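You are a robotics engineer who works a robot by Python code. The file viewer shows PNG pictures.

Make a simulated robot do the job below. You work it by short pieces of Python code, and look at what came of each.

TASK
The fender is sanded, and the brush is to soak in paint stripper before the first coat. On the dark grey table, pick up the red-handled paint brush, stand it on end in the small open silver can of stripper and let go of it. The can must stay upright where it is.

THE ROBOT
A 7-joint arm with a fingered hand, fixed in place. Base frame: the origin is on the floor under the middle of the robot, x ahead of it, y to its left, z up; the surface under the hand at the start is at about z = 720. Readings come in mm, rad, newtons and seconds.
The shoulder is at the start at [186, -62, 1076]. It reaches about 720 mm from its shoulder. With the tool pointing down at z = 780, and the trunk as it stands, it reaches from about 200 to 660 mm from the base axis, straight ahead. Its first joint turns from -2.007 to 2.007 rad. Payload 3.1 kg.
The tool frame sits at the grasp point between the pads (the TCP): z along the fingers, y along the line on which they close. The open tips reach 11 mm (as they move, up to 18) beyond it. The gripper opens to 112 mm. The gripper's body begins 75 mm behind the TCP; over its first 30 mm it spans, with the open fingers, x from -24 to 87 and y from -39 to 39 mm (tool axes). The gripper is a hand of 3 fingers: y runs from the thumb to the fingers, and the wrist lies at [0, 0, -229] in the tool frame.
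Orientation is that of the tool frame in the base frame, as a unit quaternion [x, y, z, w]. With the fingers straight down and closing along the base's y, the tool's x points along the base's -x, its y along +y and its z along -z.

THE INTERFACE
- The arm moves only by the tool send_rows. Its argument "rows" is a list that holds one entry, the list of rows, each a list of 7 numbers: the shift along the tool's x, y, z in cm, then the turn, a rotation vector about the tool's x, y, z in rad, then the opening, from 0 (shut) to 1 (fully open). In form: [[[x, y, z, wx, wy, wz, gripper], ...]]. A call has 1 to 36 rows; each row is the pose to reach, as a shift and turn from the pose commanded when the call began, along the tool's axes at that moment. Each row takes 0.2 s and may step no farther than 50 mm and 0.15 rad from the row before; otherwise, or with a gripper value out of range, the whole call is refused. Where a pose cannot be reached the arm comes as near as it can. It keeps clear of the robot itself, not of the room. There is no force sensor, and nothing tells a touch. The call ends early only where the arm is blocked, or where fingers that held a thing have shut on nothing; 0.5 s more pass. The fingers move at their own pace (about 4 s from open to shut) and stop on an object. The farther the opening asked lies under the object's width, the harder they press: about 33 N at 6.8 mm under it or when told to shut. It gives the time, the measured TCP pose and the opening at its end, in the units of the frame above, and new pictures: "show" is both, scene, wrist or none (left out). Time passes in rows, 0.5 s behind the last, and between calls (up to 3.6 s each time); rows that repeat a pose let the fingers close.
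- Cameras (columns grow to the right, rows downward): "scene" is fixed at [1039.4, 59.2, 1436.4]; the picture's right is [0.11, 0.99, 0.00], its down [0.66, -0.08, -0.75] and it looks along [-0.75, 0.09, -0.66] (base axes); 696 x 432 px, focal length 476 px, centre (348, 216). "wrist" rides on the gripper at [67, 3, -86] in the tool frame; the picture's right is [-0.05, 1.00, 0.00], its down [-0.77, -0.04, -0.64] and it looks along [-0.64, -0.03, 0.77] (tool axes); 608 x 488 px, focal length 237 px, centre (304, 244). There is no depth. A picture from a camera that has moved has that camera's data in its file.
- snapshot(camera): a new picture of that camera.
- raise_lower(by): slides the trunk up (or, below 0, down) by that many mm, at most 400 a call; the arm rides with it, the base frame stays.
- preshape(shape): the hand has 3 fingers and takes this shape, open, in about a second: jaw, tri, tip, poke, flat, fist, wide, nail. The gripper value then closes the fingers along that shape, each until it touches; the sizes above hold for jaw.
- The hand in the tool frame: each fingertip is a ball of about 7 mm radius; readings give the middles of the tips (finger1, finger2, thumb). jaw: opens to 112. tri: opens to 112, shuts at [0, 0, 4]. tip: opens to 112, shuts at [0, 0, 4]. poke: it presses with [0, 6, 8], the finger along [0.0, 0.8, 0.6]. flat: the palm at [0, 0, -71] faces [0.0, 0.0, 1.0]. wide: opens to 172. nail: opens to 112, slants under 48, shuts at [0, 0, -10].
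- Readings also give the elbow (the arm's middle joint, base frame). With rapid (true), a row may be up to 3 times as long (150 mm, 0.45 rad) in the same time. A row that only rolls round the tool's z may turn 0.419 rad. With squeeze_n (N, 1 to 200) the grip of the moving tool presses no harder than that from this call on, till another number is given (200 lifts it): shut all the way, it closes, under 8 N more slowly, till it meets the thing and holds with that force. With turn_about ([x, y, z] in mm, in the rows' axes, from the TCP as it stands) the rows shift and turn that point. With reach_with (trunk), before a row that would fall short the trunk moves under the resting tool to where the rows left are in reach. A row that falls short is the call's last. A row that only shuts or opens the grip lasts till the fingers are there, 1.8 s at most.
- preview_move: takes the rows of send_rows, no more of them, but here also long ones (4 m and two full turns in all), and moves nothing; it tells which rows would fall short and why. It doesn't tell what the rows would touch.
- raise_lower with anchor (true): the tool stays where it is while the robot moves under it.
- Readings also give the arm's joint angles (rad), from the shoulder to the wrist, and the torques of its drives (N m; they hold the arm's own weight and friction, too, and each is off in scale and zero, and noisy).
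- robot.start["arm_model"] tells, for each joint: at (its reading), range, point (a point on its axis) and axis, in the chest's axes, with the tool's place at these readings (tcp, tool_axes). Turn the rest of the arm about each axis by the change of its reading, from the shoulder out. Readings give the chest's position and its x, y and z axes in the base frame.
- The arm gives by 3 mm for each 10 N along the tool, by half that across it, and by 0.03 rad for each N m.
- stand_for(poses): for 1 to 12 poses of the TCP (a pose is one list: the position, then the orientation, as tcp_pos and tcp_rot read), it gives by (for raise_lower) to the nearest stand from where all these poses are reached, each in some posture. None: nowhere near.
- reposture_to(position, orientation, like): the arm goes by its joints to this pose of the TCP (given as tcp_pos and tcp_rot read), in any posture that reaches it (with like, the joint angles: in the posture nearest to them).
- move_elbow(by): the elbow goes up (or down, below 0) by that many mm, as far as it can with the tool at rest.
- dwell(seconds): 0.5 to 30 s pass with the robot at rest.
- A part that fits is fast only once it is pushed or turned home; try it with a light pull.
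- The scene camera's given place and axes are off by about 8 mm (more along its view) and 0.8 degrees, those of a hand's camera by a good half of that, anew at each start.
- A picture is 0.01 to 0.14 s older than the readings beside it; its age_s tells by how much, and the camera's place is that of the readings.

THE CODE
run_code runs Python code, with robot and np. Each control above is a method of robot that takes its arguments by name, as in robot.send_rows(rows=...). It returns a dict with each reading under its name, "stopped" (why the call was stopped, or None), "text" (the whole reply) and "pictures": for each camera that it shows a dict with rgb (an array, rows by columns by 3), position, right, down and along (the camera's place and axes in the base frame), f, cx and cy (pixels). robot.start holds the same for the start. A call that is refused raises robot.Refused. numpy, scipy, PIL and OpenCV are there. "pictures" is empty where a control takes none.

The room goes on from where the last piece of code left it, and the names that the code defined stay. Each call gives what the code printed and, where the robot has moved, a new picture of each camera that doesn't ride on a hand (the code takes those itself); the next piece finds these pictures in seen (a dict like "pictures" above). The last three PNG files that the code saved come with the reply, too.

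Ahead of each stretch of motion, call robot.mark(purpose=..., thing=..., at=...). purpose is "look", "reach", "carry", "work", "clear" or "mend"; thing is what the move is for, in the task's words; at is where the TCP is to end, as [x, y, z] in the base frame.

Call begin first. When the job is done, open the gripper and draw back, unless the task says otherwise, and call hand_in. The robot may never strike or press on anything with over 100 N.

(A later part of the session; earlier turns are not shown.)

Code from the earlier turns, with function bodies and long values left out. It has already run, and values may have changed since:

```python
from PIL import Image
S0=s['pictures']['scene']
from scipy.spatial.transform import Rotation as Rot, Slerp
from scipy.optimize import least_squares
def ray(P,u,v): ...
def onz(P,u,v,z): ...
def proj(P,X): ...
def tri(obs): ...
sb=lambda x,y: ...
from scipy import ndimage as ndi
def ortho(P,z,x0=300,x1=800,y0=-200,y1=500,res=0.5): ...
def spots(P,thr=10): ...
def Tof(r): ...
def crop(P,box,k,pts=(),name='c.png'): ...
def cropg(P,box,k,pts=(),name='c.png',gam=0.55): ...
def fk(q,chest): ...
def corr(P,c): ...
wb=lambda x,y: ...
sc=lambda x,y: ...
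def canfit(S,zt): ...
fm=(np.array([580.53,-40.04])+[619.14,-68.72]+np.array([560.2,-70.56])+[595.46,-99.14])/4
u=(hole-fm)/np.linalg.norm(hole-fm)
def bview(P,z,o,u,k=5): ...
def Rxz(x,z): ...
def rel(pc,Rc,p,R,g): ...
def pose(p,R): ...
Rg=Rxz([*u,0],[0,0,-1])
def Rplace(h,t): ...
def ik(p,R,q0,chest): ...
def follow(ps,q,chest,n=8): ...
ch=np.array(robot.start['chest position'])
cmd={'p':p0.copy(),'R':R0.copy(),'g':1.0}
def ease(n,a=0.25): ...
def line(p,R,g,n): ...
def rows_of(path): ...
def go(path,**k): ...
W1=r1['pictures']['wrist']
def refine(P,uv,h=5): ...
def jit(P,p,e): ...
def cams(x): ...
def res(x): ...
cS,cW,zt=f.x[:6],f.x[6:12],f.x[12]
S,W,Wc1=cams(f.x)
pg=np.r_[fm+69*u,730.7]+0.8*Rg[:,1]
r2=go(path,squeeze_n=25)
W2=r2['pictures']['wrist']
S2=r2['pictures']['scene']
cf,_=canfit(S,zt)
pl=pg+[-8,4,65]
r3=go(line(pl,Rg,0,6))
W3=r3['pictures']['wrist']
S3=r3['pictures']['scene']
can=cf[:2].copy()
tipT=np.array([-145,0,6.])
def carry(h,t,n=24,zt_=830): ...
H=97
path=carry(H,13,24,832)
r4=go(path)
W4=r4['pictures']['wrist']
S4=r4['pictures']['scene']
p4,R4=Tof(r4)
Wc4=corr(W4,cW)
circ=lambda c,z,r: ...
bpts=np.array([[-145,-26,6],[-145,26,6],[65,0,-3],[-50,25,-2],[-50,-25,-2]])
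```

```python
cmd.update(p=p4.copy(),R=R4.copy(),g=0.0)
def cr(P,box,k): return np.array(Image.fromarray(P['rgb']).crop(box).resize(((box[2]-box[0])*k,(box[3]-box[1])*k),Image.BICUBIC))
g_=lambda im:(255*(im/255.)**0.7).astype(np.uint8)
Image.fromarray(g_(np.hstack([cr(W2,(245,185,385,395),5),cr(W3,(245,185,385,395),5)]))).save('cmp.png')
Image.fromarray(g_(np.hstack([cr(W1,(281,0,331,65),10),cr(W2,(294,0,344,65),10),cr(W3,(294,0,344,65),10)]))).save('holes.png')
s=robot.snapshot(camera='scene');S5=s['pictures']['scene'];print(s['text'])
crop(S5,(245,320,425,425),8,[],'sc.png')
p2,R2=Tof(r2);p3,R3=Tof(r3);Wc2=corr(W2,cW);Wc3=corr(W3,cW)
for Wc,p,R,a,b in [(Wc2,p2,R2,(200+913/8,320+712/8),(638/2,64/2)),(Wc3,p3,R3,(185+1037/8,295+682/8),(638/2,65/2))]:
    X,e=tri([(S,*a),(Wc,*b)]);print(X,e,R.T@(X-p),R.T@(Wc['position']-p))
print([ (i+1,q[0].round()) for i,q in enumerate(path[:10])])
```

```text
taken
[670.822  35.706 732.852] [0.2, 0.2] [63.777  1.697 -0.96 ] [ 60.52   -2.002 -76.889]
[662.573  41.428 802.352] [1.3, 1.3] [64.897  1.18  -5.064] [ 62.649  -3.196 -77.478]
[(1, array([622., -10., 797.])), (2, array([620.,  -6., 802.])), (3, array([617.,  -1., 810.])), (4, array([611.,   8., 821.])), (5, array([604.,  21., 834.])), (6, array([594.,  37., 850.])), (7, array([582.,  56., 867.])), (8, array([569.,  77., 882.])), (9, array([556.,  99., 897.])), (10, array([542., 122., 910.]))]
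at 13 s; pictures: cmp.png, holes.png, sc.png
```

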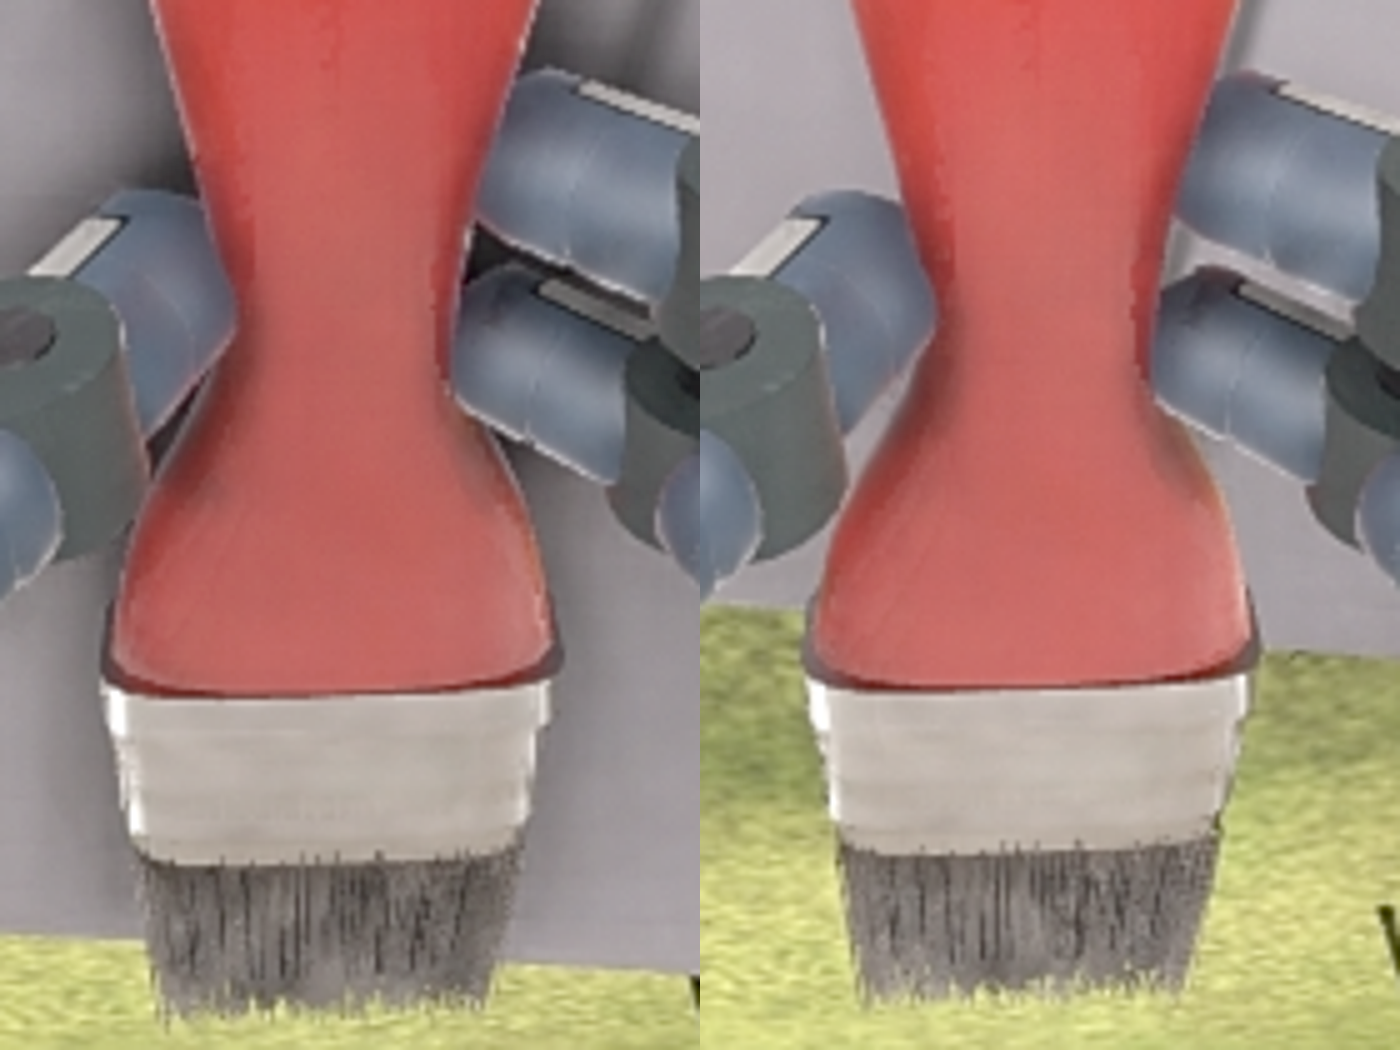

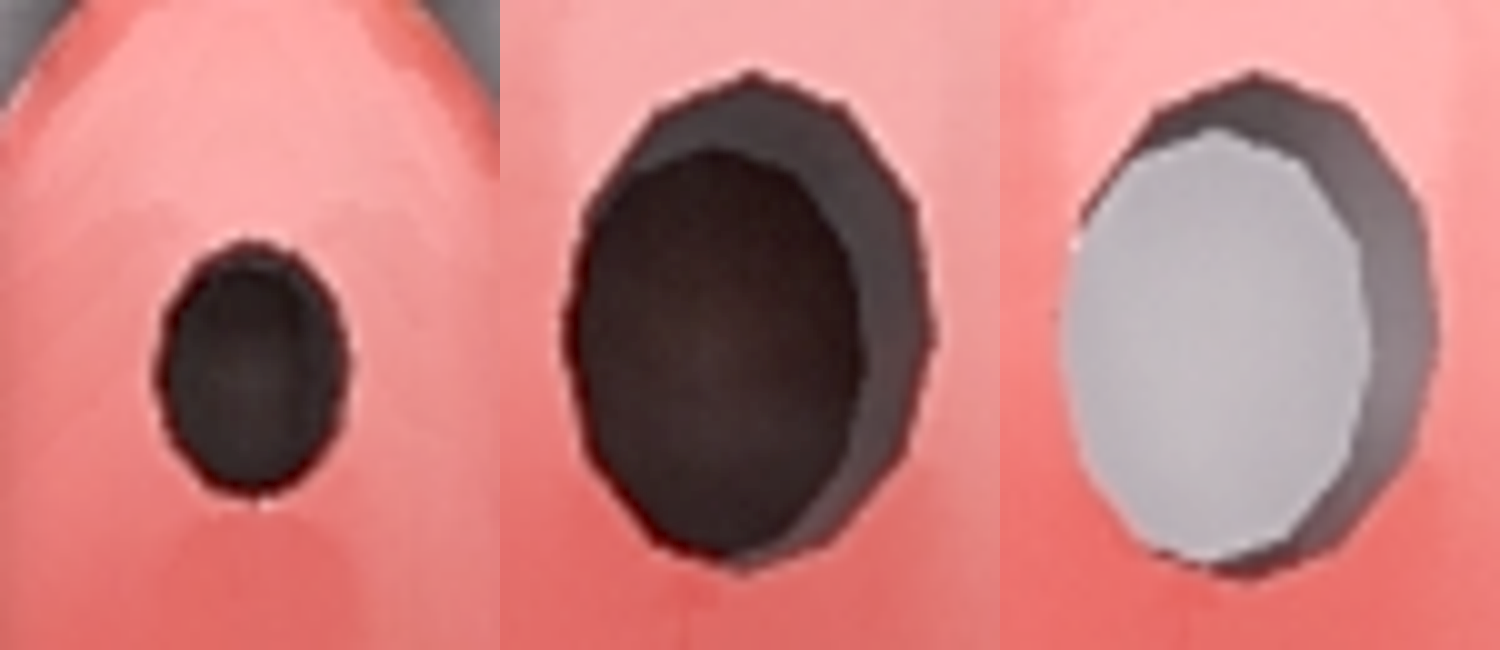

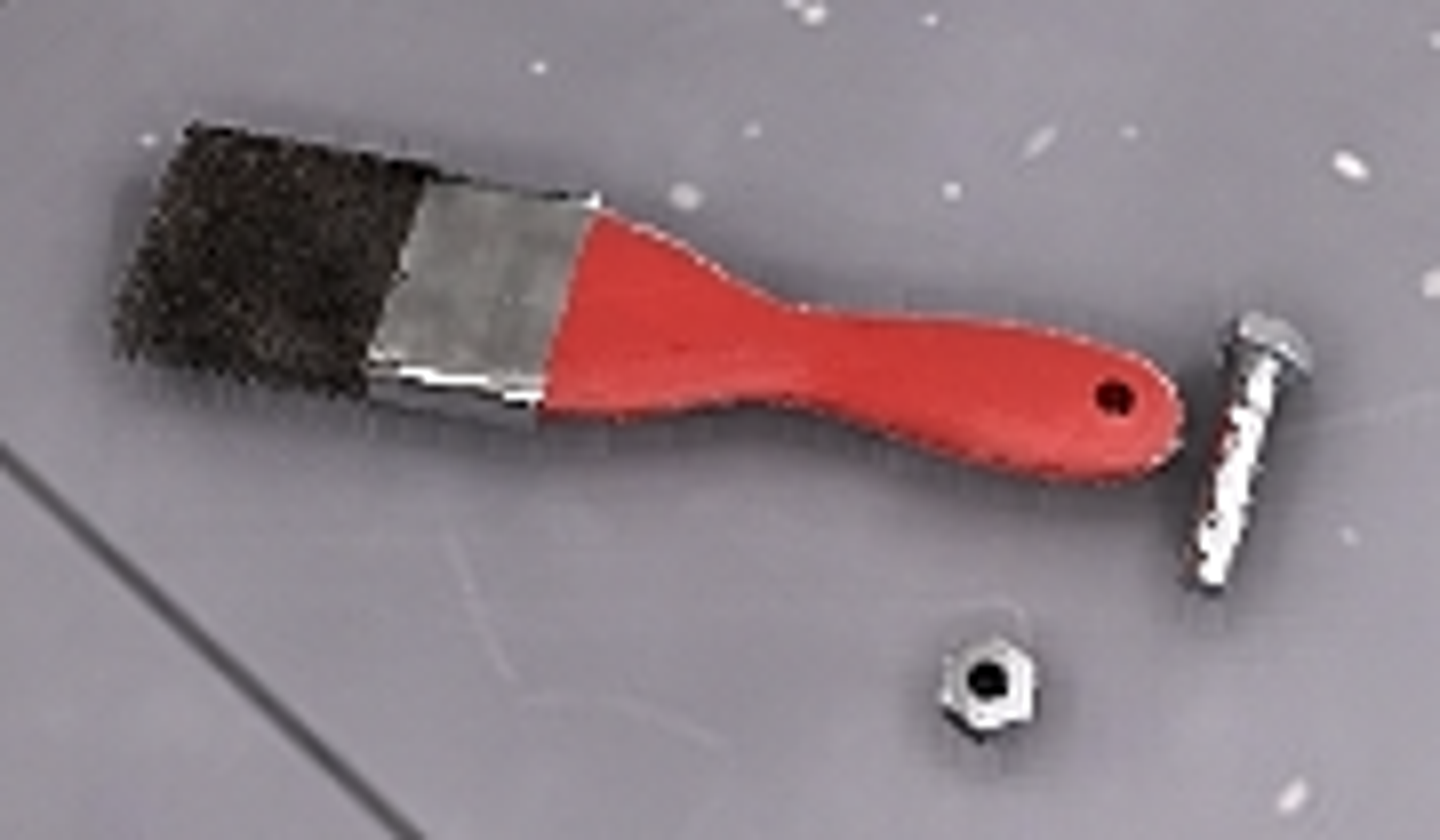

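```python
def shift(A,B,box):
    x0,y0,x1,y1=box;a=ndi.gaussian_filter(A['rgb'].astype(float).mean(2),0.8);b=ndi.gaussian_filter(B['rgb'].astype(float).mean(2),0.8)
    yy,xx=np.mgrid[y0:y1,x0:x1];pa=a[y0:y1,x0:x1]
    g=least_squares(lambda x:(x[2]*ndi.map_coordinates(b,[yy+x[1],xx+x[0]],order=1)+x[3]-pa).ravel(),[0.1,0.1,1,0],diff_step=1e-3);return g.x[:2]
for k,b in {'f1 nail':(362,203,381,214),'f1 disc':(390,211,412,224),'f2 nail':(352,241,372,252),'th nail':(254,231,268,242),'th disc':(235,243,260,261),'f1 mid disc':(458,263,495,288),'th mid disc':(146,290,194,326),'ferrule':(275,316,345,330)}.items(): print(k,shift(W2,W3,b))
hn,e=tri([(S,245+1115/8,320+398/8),(Wc4,713/2,227/2)]);print(hn,e)
s5=lambda x,y:(245+x/8,320+y/8)
fm2=np.mean([onz(S,*s5(*q),734)[:2] for q in [(432,175),(598,203),(542,400),(368,365)]],0)
h2=onz(S,*s5(1115,398),734)[:2];u2=(h2-fm2)/np.linalg.norm(h2-fm2);print(fm2,h2,np.linalg.norm(h2-fm2),u2,np.degrees(np.arctan2(u2[1],u2[0])))
Sc5=corr(S5,cS)
Image.fromarray(np.vstack([bview(Sc5,727.5,fm2,u2),bview(Wc4,727.5,fm2,u2)])).save('bv.png')
crop(W4,(0,0,150,120),7,[proj(Wc4,X) for X in circ(can,cf[2],cf[3])+circ(can,720,cf[3])],'wc.png')
d=np.abs(ndi.gaussian_filter(S5['rgb'].astype(float)-S0['rgb'],(0.7,0.7,0))).max(2)
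Image.fromarray(np.clip(d*4,0,255).astype(np.uint8)).resize((1392,864)).save('diff.png')
```

```text
f1 nail [ 0.788 -0.   ]
f1 disc [-0.079  0.349]
f2 nail [-1.     2.351]
th nail [-0.124 -0.16 ]
th disc [0.115 0.34 ]
f1 mid disc [ 0.    -0.072]
th mid disc [ 1.413 -0.854]
ferrule [-0.609 -1.236]
[617.242 153.571 736.729] [0.1, 0.1]
[575.637  25.455] [615.62  154.044] 134.6620300797974 [0.297 0.955] 72.7277288075514
at 13 s; pictures: bv.png, wc.png, diff.png
```

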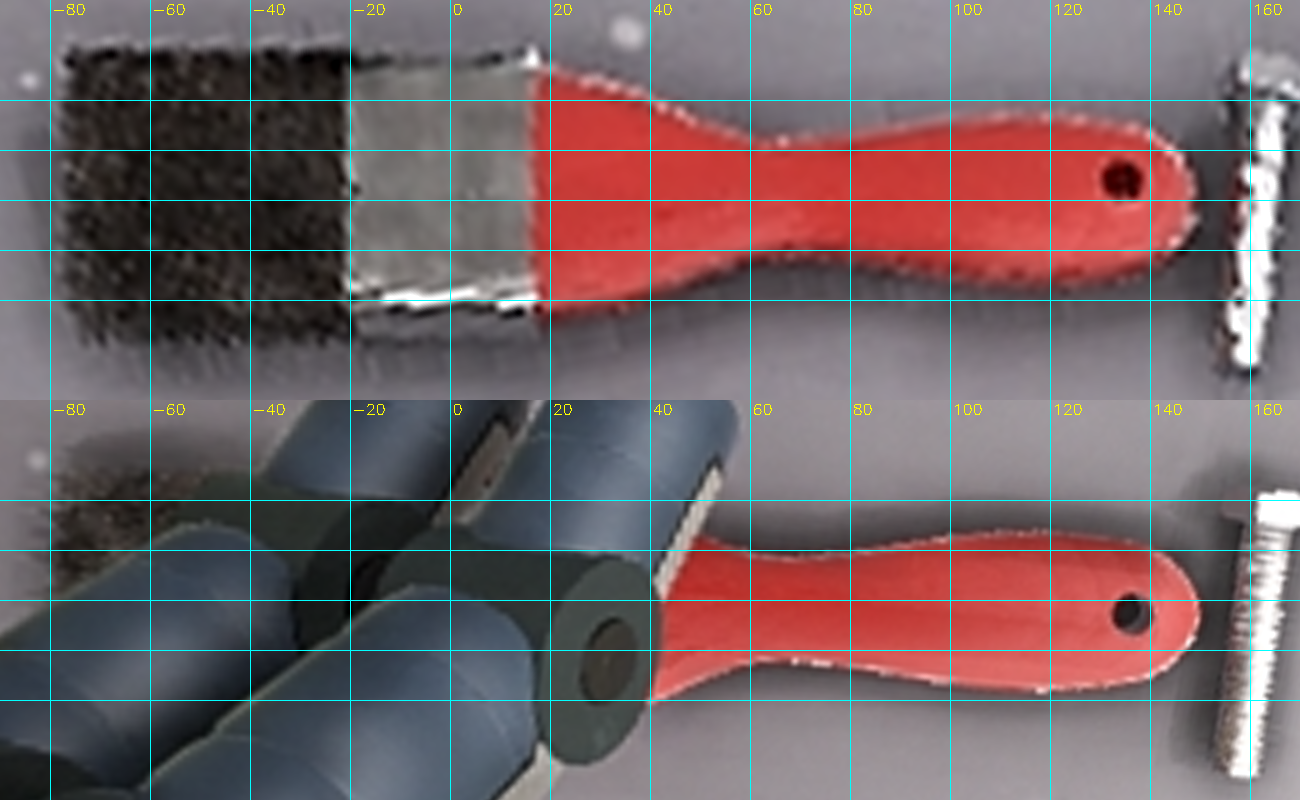

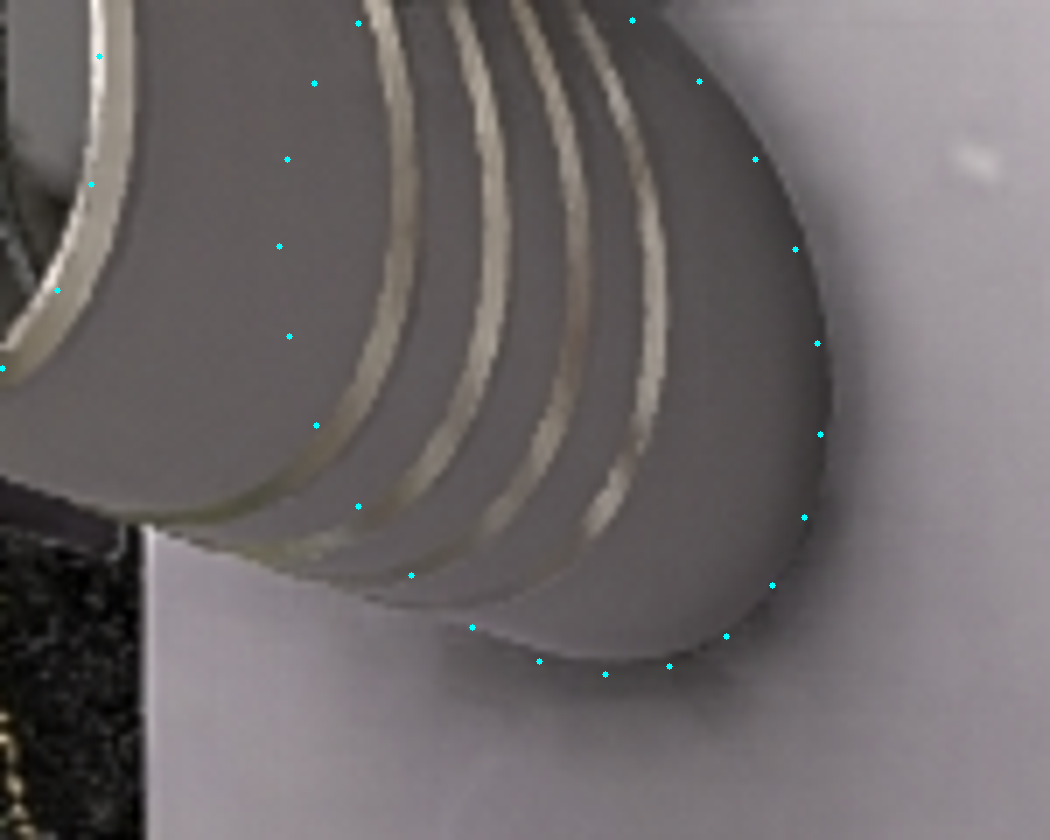

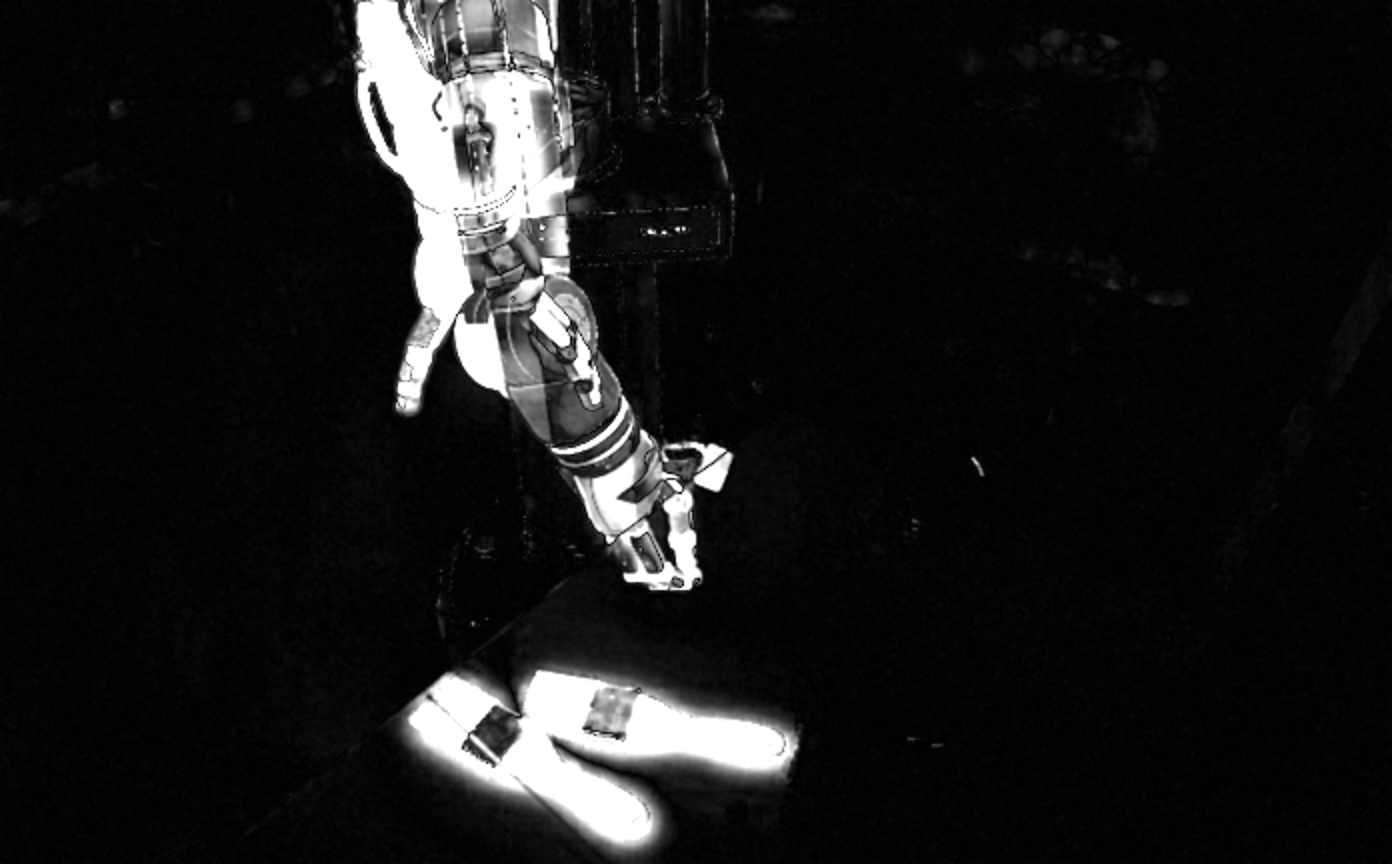

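```python
def widths(P,z,o,u,ss):
    out=[];rgb=P['rgb'].astype(float);red=rgb[...,0]-rgb[...,1]
    for s in ss:
        ts=np.arange(-30,30,0.05);X=np.stack([o[0]+s*u[0]+ts*u[1],o[1]+s*u[1]-ts*u[0],np.full_like(ts,z)],-1);uv=proj(P,X)-0.5
        v=ndi.map_coordinates(red,[uv[:,1],uv[:,0]],order=1);m=ts[v>55];out.append((m.max()-m.min(),(m.max()+m.min())/2))
    return np.array(out).T
ss=np.arange(40,135,5);print(ss)
for n,P in [('W1',Wc1),('W2',Wc2)]: print(n,P['position'][2]);print(widths(P,727.5,fm,u,ss))
print(widths(Sc5,728,fm2,u2,ss));print(widths(Wc4,728,fm2,u2,ss[3:]))
a=widths(Wc1,727.5,fm,u,[105,110,115,120])[0].mean()/(Wc1['position'][2]-727.5);b=widths(Wc2,727.5,fm,u,[105,110,115,120])[0].mean()/(Wc2['position'][2]-727.5)
print('equator z',(b*Wc2['position'][2]-a*Wc1['position'][2])/(b-a))
cropg(W2,(245,185,385,295),9,[proj(Wc2,p2+R2@np.array(t)) for t in r2['fingertips']]+[proj(Wc2,p2+R2@(np.array(t)+7*np.array([.77*np.cos(a),np.sin(a),.64*np.cos(a)]))) for t in r2['fingertips'] for a in np.arange(0,6.28,.4)],'cmp.png',0.7)
```

```text
[ 40  45  50  55  60  65  70  75  80  85  90  95 100 105 110 115 120 125 130]
W1 868.2596907860509
[[37.3   32.65  28.3   24.25  21.35  20.65  21.05  22.1   23.45  24.75  26.25  28.05  29.6   30.7   31.45  31.55  31.35  30.55  29.55 ]
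 [-0.45  -0.375 -0.5   -0.575 -0.625 -0.775 -0.725 -0.8   -0.875 -0.775 -0.725 -0.825 -0.95  -0.9   -0.925 -0.975 -1.075 -1.075 -1.125]]
W2 808.7731683598245
[[31.3   25.3   22.    19.    18.65  19.35  20.55  22.15  23.85  25.7   27.45  29.2   30.5   31.6   32.2   32.25  31.85  31.    29.75 ]
 [-1.45  -1.5   -1.1   -0.25   0.125  0.325 -0.025  0.025  0.075  0.4    0.625  0.75   1.     1.05   1.15   1.375  1.475  1.65   1.775]]
[[39.75  35.7   31.4   27.95  25.05  23.8   23.55  24.05  25.45  26.85  28.25  29.8   31.5   32.85  33.65  33.75  33.85  33.45  32.1  ]
 [-0.275 -0.35  -0.15  -0.275 -0.175 -0.15  -0.225 -0.425 -0.525 -0.425 -0.325 -0.15  -0.05   0.025  0.025  0.075  0.075  0.225  0.3  ]]
[[25.1   22.35  21.    20.8   21.3   22.95  24.3   26.3   27.7   29.1   30.55  31.15  31.35  31.05  30.4   29.45 ]
 [ 1.6    1.625  1.7    1.65   1.8    1.975  1.9    1.95   1.95   2.     2.175  2.275  2.275  2.225  2.4    2.525]]
equator z 731.6586924010244
at 13 s; pictures: cmp.png
```

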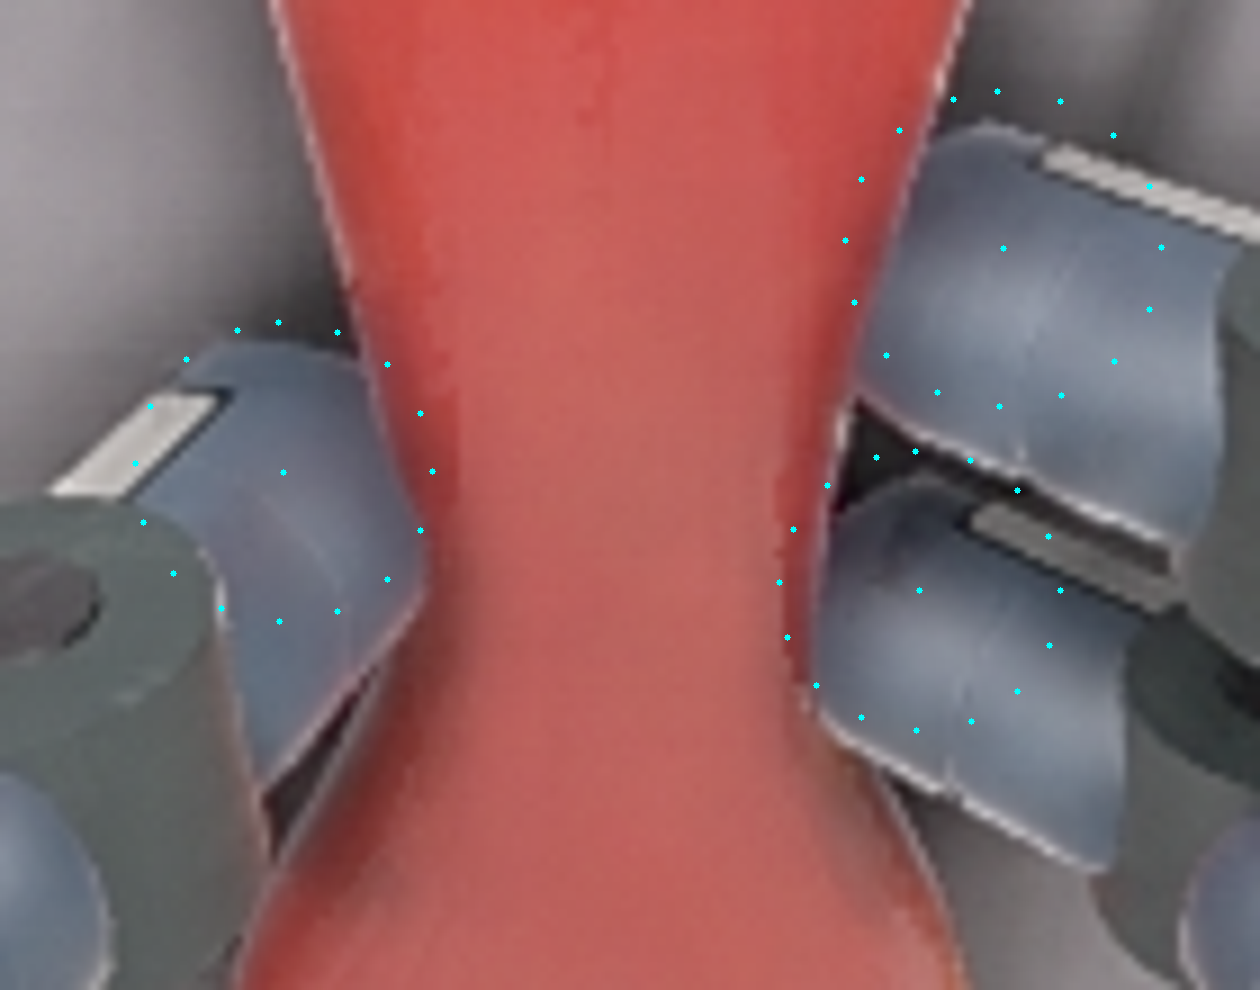

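```python
Image.fromarray(g_(np.vstack([bview(Wc1,734.5,fm,u),bview(Wc2,734.5,fm,u),bview(corr(S2,cS),734.5,fm,u)]))).save('bv.png')
Image.fromarray(g_(np.vstack([bview(Wc1,728,fm,u),bview(Wc2,728,fm,u)]))).save('bv2.png')
for a,b,c in [((305,253),(142,340),(342,245)),((243,300),(64,401),(278,291)),((279,433),(155,558),(308,423)),((375,393),(276,513),(404,384))]:
    print(tri([(Wc1,a[0]/2,a[1]/2),(Wc2,b[0]/2,b[1]/2),(Wc3,c[0]/2,c[1]/2)]),onz(Wc1,a[0]/2,a[1]/2,720),onz(Wc2,b[0]/2,b[1]/2,720),onz(Wc3,c[0]/2,c[1]/2,720))
```

```text
(array([577.774,  64.576, 723.09 ]), [0.8, 1.1, 1.8]) [576.312  64.358 720.   ] [574.046  64.606 720.   ] [576.273  66.871 720.   ]
(array([550.715,  69.917, 722.503]), [1.0, 1.1, 2.0]) [549.346  69.484 720.   ] [546.793  69.916 720.   ] [548.896  72.389 720.   ]
(array([513.927,  39.706, 722.834]), [0.9, 0.9, 1.8]) [511.548  38.895 720.   ] [508.527  38.903 720.   ] [510.974  41.469 720.   ]
(array([555.174,  27.067, 723.559]), [1.0, 0.5, 1.4]) [552.984  25.952 720.   ] [550.283  26.153 720.   ] [552.451  28.153 720.   ]
at 13 s; pictures: bv.png, bv2.png
```

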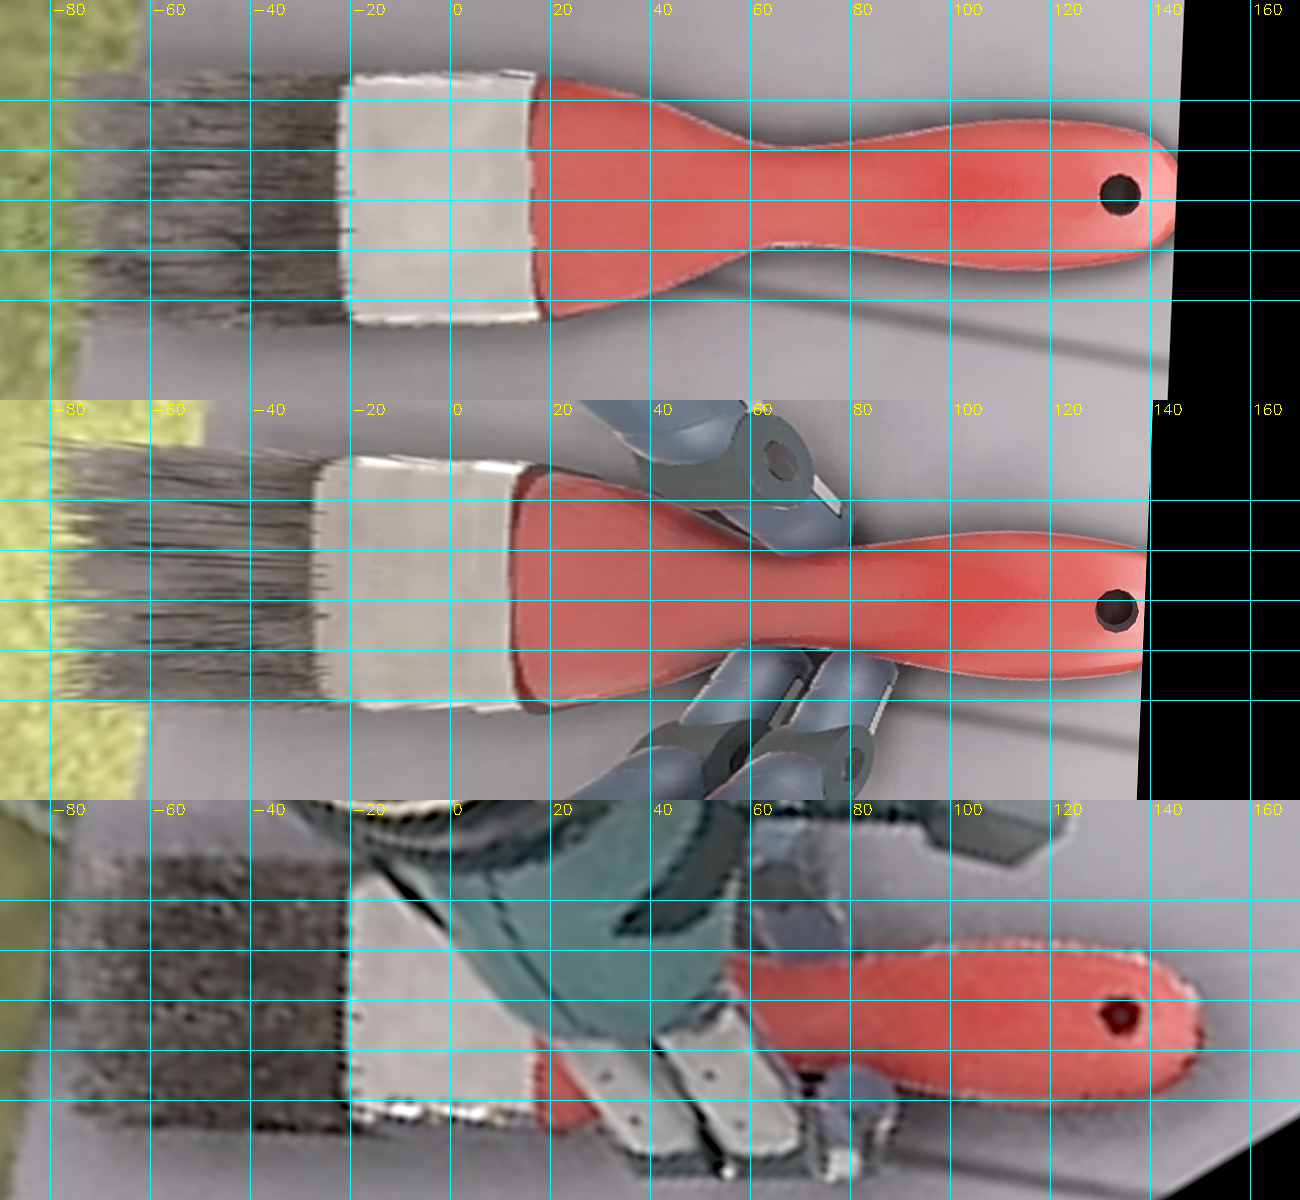

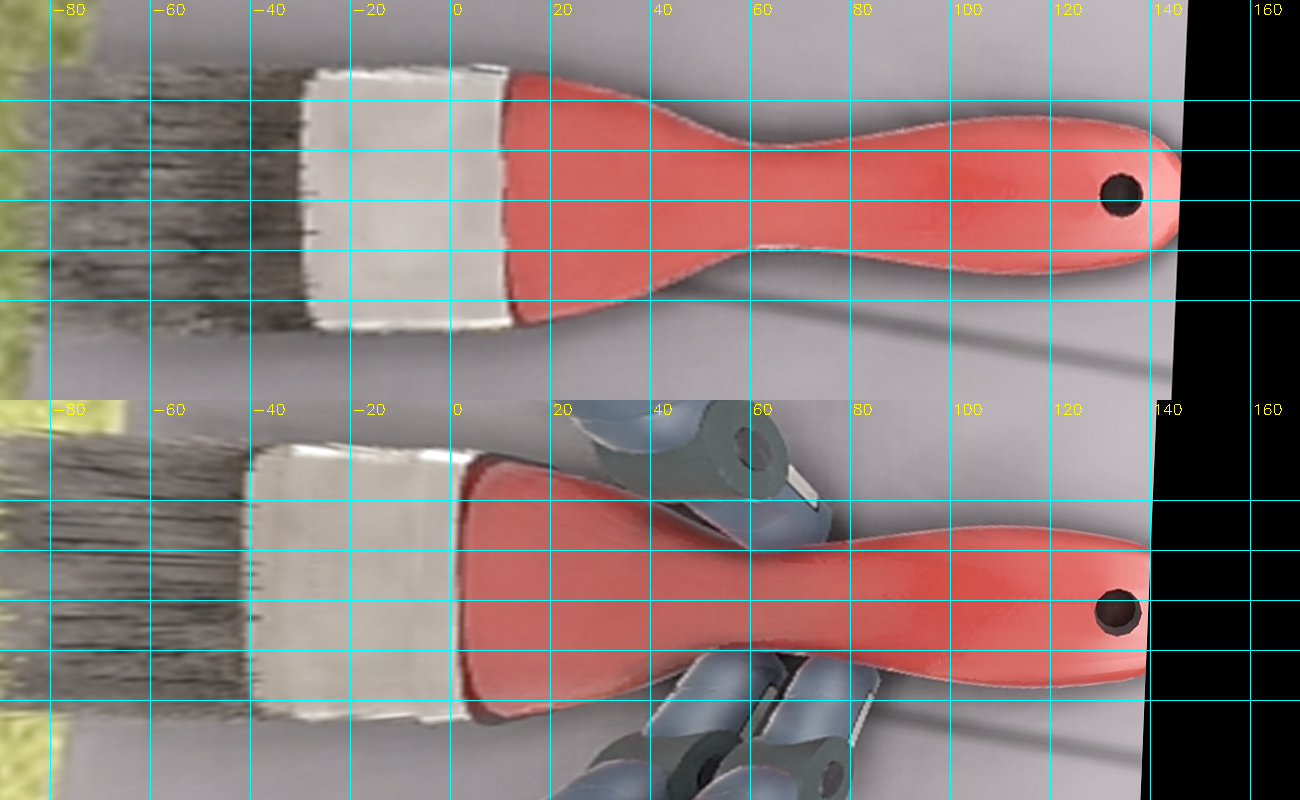

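```python
def go(path,**k):
    r=robot.send_rows(rows=rows_of(path),show='both',**k);p,R=Tof(r)
    if r['stopped']: cmd.update(p=p.copy(),R=R.copy())
    else: cmd.update(p=np.array(path[-1][0]),R=path[-1][1],g=path[-1][2])
    print(r['text']);print('err',p-cmd['p'],Rot.from_matrix(R@cmd['R'].T).as_rotvec());return r
Rg2=Rxz([*u2,0],[0,0,-1]);pg2=np.r_[fm2+67*u2,731.8]+0.8*Rg2[:,1]
ps=cmd['p'];c1=ps+(pg2-ps)*[0.8,0.8,0.25];c2=pg2+[0,0,55]
sl=Slerp([0,1],Rot.from_matrix([cmd['R'],Rg2]));path=[]
for i,s in enumerate(ease(14,0.35)):
    w=min(s/0.8,1);w=1-(1-w)**1.5
    path.append(((1-s)**3*ps+3*(1-s)**2*s*c1+3*(1-s)*s*s*c2+s**3*pg2,sl(w).as_matrix(),0.38))
robot.mark(purpose='mend',thing='red-handled paint brush',at=[float(v) for v in pg2])
r5=go(path+[(pg2,Rg2,0.),(pg2,Rg2,0.)],squeeze_n=16)
W5=r5['pictures']['wrist'];S5b=r5['pictures']['scene']
Image.fromarray(W5['rgb']).resize((1216,976),Image.BICUBIC).save('w1.png')
Image.fromarray(g_(np.hstack([cr(W2,(245,185,385,395),5),cr(W5,(245,185,385,395),5)]))).save('cmp.png')
```

```text
t: 17.6
tcp_pos: [596.0, 89.5, 732.6]
tcp_rot: [0.804, 0.594, 0.0, 0.0]
grip_width: 18.1
shape: jaw
fingertips: [[9.1, 13.6, 4.2], [-9.9, 15.0, 4.1], [-0.2, -16.4, 3.1]]
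joint angles: [-0.065, -0.131, 1.318, 1.168, 0.002, 0.653, 0.494]
joint torques: [-0.11, 0.71, -7.48, -1.37, -0.01, -0.15, -0.03]
elbow: [431.4, 54.1, 1122.8]
joints allow a turn about the tool's z of: [2.618, -3.665]
trunk travel left (down, up): [-673.0, 317.0]
chest position: [2.7, 1.9, 1096.1]
chest axes: [[1.0, 0.0, -0.0023], [0.0, 1.0, -0.0015], [0.0023, 0.0015, 1.0]]
err [-0.294  0.304  0.8  ] [0.    0.    0.003]
at 18 s; pictures: scene, w1.png, cmp.png
```

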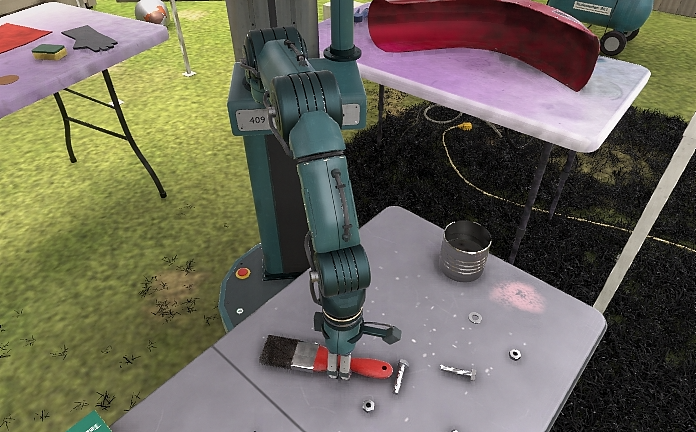

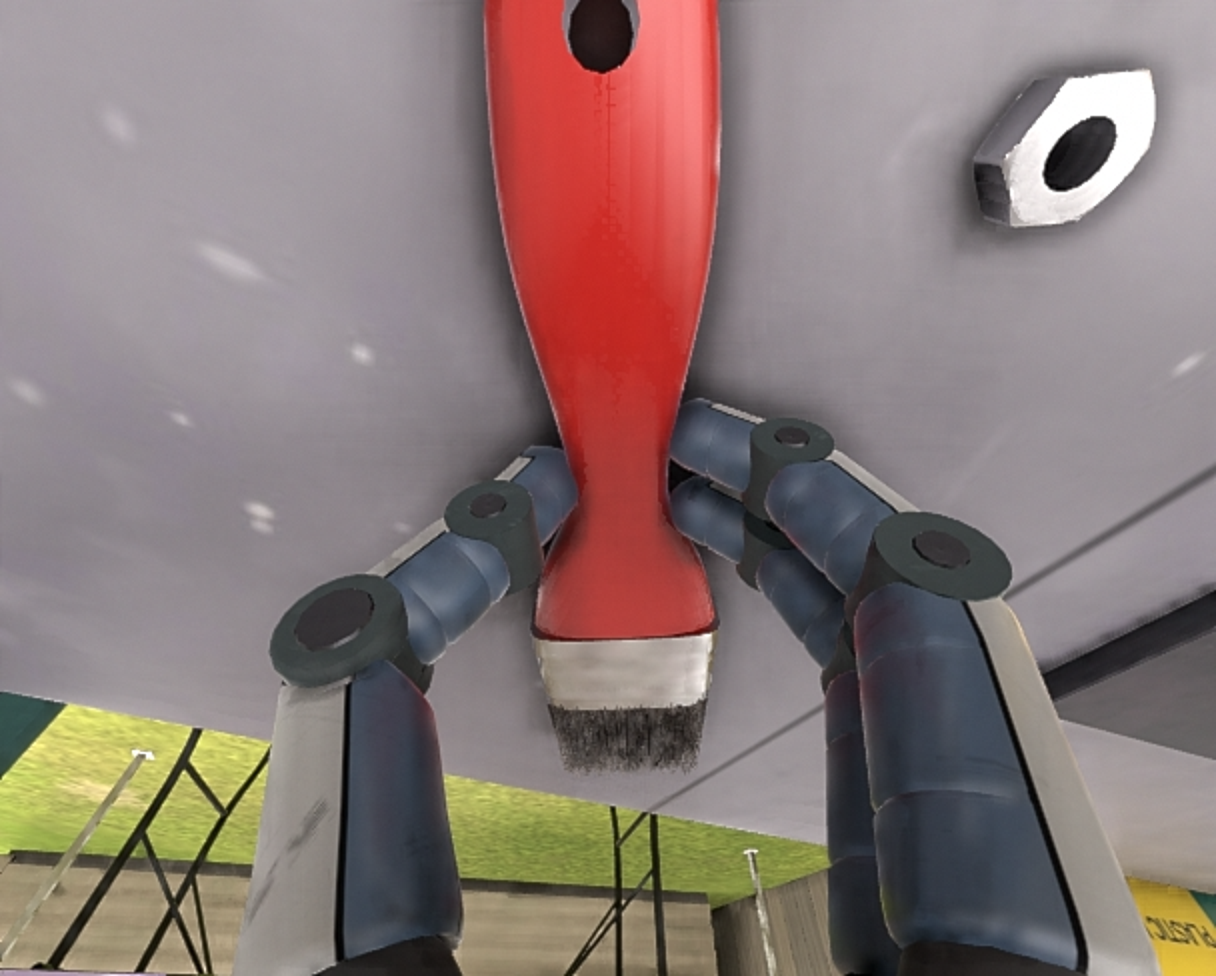

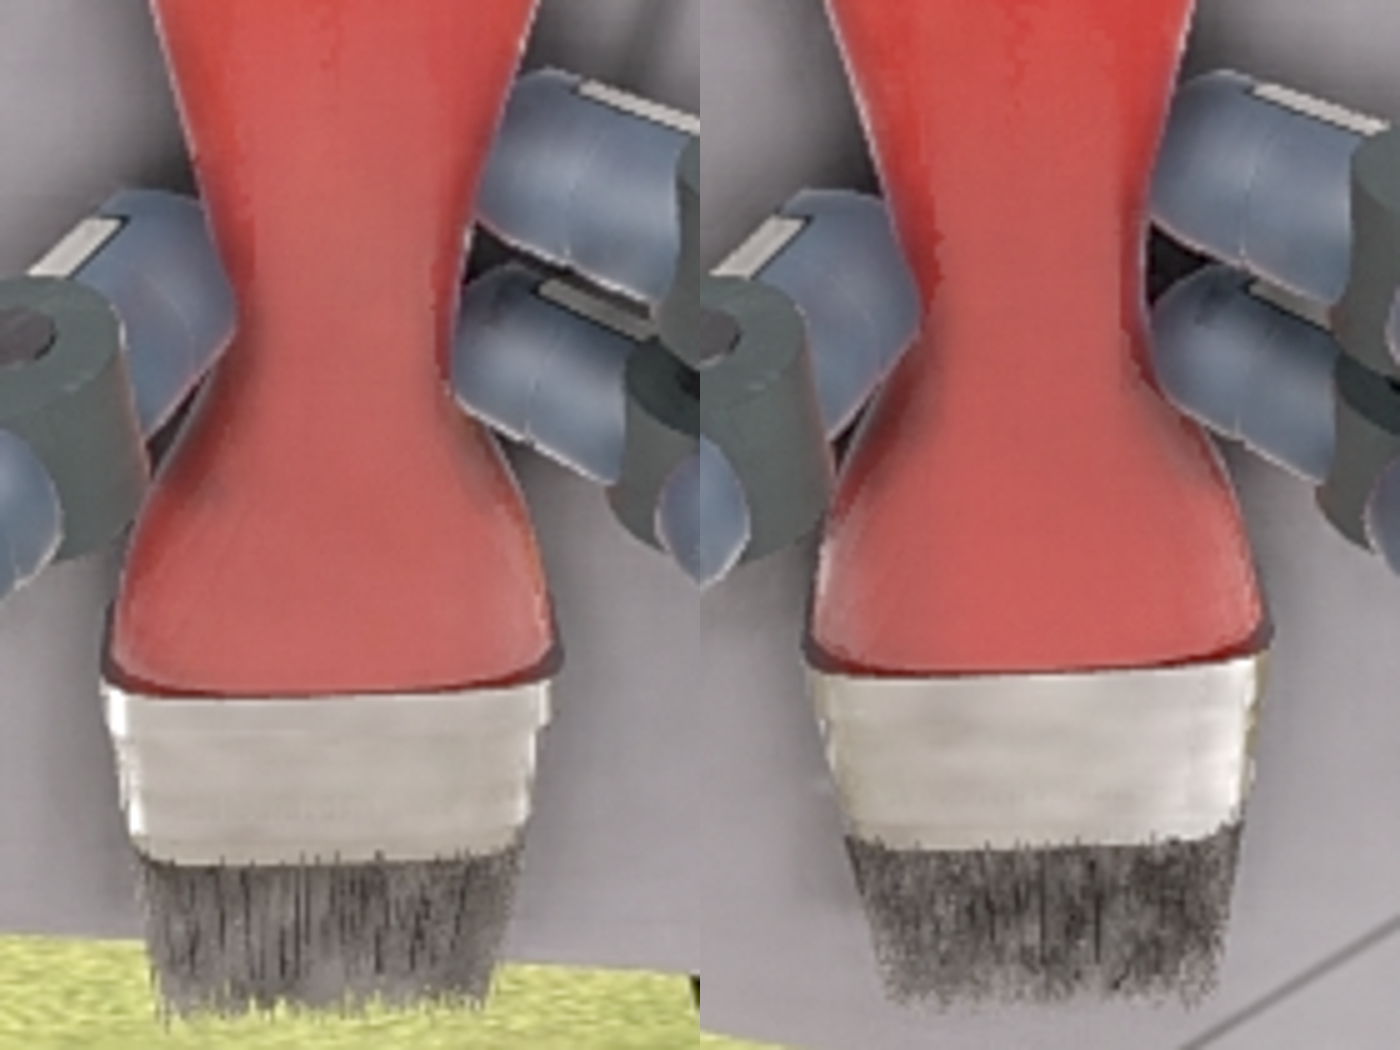

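```python
h2d=np.degrees(np.arctan2(u2[1],u2[0]))
edge=np.array([-143.5,0,12.]);e0=cmd['p']+cmd['R']@edge;e1=np.array([455,205,738.])
path=[]
for s in ease(22,0.3):
    ang=77*s
    R=Rot.from_rotvec([0,0,np.radians((92-h2d)*s)]).as_matrix()@Rg2@Rot.from_rotvec([0,np.radians(ang),0]).as_matrix()
    w=0.35*s+0.65*s*s
    e=e0+(e1-e0)*[w,w,s];path.append((e-R@edge,R,0.))
print(Rot.from_matrix(path[-1][1]@Rplace(92,13).T).magnitude())
q=np.array(r5['joint angles'])
for i,(p,R,g) in enumerate(path):
    q,e=ik(p,R,q,ch)
    if i%3==0: print(q,round(e,1),p.round(),(p+R@edge).round(),fk(q,ch)[2][5].round())
pv=robot.preview_move(rows=rows_of(path))['text'];print(pv)
if pv.startswith('every row') and Rot.from_matrix(path[-1][1]@Rplace(92,13).T).magnitude()<0.01:
    robot.mark(purpose='carry',thing='red-handled paint brush',at=[float(v) for v in path[-1][0]])
    r6=go(path)
    W6=r6['pictures']['wrist'];S6=r6['pictures']['scene']
    Image.fromarray(W6['rgb']).resize((1216,976),Image.BICUBIC).save('w1.png')
    Image.fromarray(g_(np.hstack([cr(W5,(245,185,385,395),5),cr(W6,(245,185,385,395),5)]))).save('cmp.png')
```

```text
1.0901139842126729e-16
[-0.067 -0.128  1.334  1.139  0.009  0.667  0.488] 0.0 [596.  90. 733.] [554. -47. 720.] [595.  88. 962.]
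[-0.007 -0.177  1.229  1.309  0.177  0.565  0.312] 0.0 [589.  96. 748.] [551. -40. 721.] [582.  73. 976.]
[ 0.183 -0.366  1.073  1.555  0.681  0.481 -0.2  ] 0.1 [571. 112. 781.] [542. -17. 724.] [555.  41. 998.]
[ 0.418 -0.608  0.987  1.708  1.215  0.587 -0.743] 0.0 [544. 133. 817.] [527.  22. 728.] [ 525.    9. 1008.]
[ 0.547 -0.734  0.981  1.802  1.512  0.806 -1.082] 0.0 [514. 159. 847.] [506.  73. 731.] [499. -12. 998.]
[ 0.594 -0.8    1.055  1.841  1.672  1.064 -1.295] 0.0 [483. 190. 868.] [482. 136. 735.] [478. -15. 971.]
[ 0.586 -0.834  1.151  1.827  1.748  1.251 -1.401] 0.0 [462. 216. 878.] [462. 187. 737.] [466.  -3. 943.]
[ 0.576 -0.845  1.191  1.812  1.771  1.314 -1.43 ] 0.0 [454. 226. 881.] [455. 205. 738.] [462.   3. 932.]
every row is in reach
fingertips at the last pose, as now bent (base frame): [[468.0, 232.0, 889.0], [469.0, 228.0, 869.0], [437.0, 228.0, 879.0]]
t: 22.3
tcp_pos: [454.0, 226.6, 880.7]
tcp_rot: [0.543, 0.562, 0.434, -0.449]
grip_width: 17.8
shape: jaw
fingertips: [[9.1, 13.6, 4.2], [-9.9, 15.0, 4.1], [-0.2, -16.4, 3.1]]
joint angles: [0.524, -0.78, 1.185, 1.852, 1.772, 1.326, -1.47]
joint torques: [0.03, 0.87, -6.12, -0.72, -0.01, 1.18, -0.05]
elbow: [404.0, -11.7, 1152.4]
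joints allow a turn about the tool's z of: [4.538, -2.618]
trunk travel left (down, up): [-673.0, 317.0]
chest position: [1.7, 2.4, 1095.6]
chest axes: [[1.0, 0.0, -0.0018], [0.0, 1.0, -0.0009], [0.0018, 0.0009, 1.0]]
err [-0.281  1.025  0.178] [ 0.004 -0.    -0.001]
at 22 s; pictures: scene, w1.png, cmp.png
```

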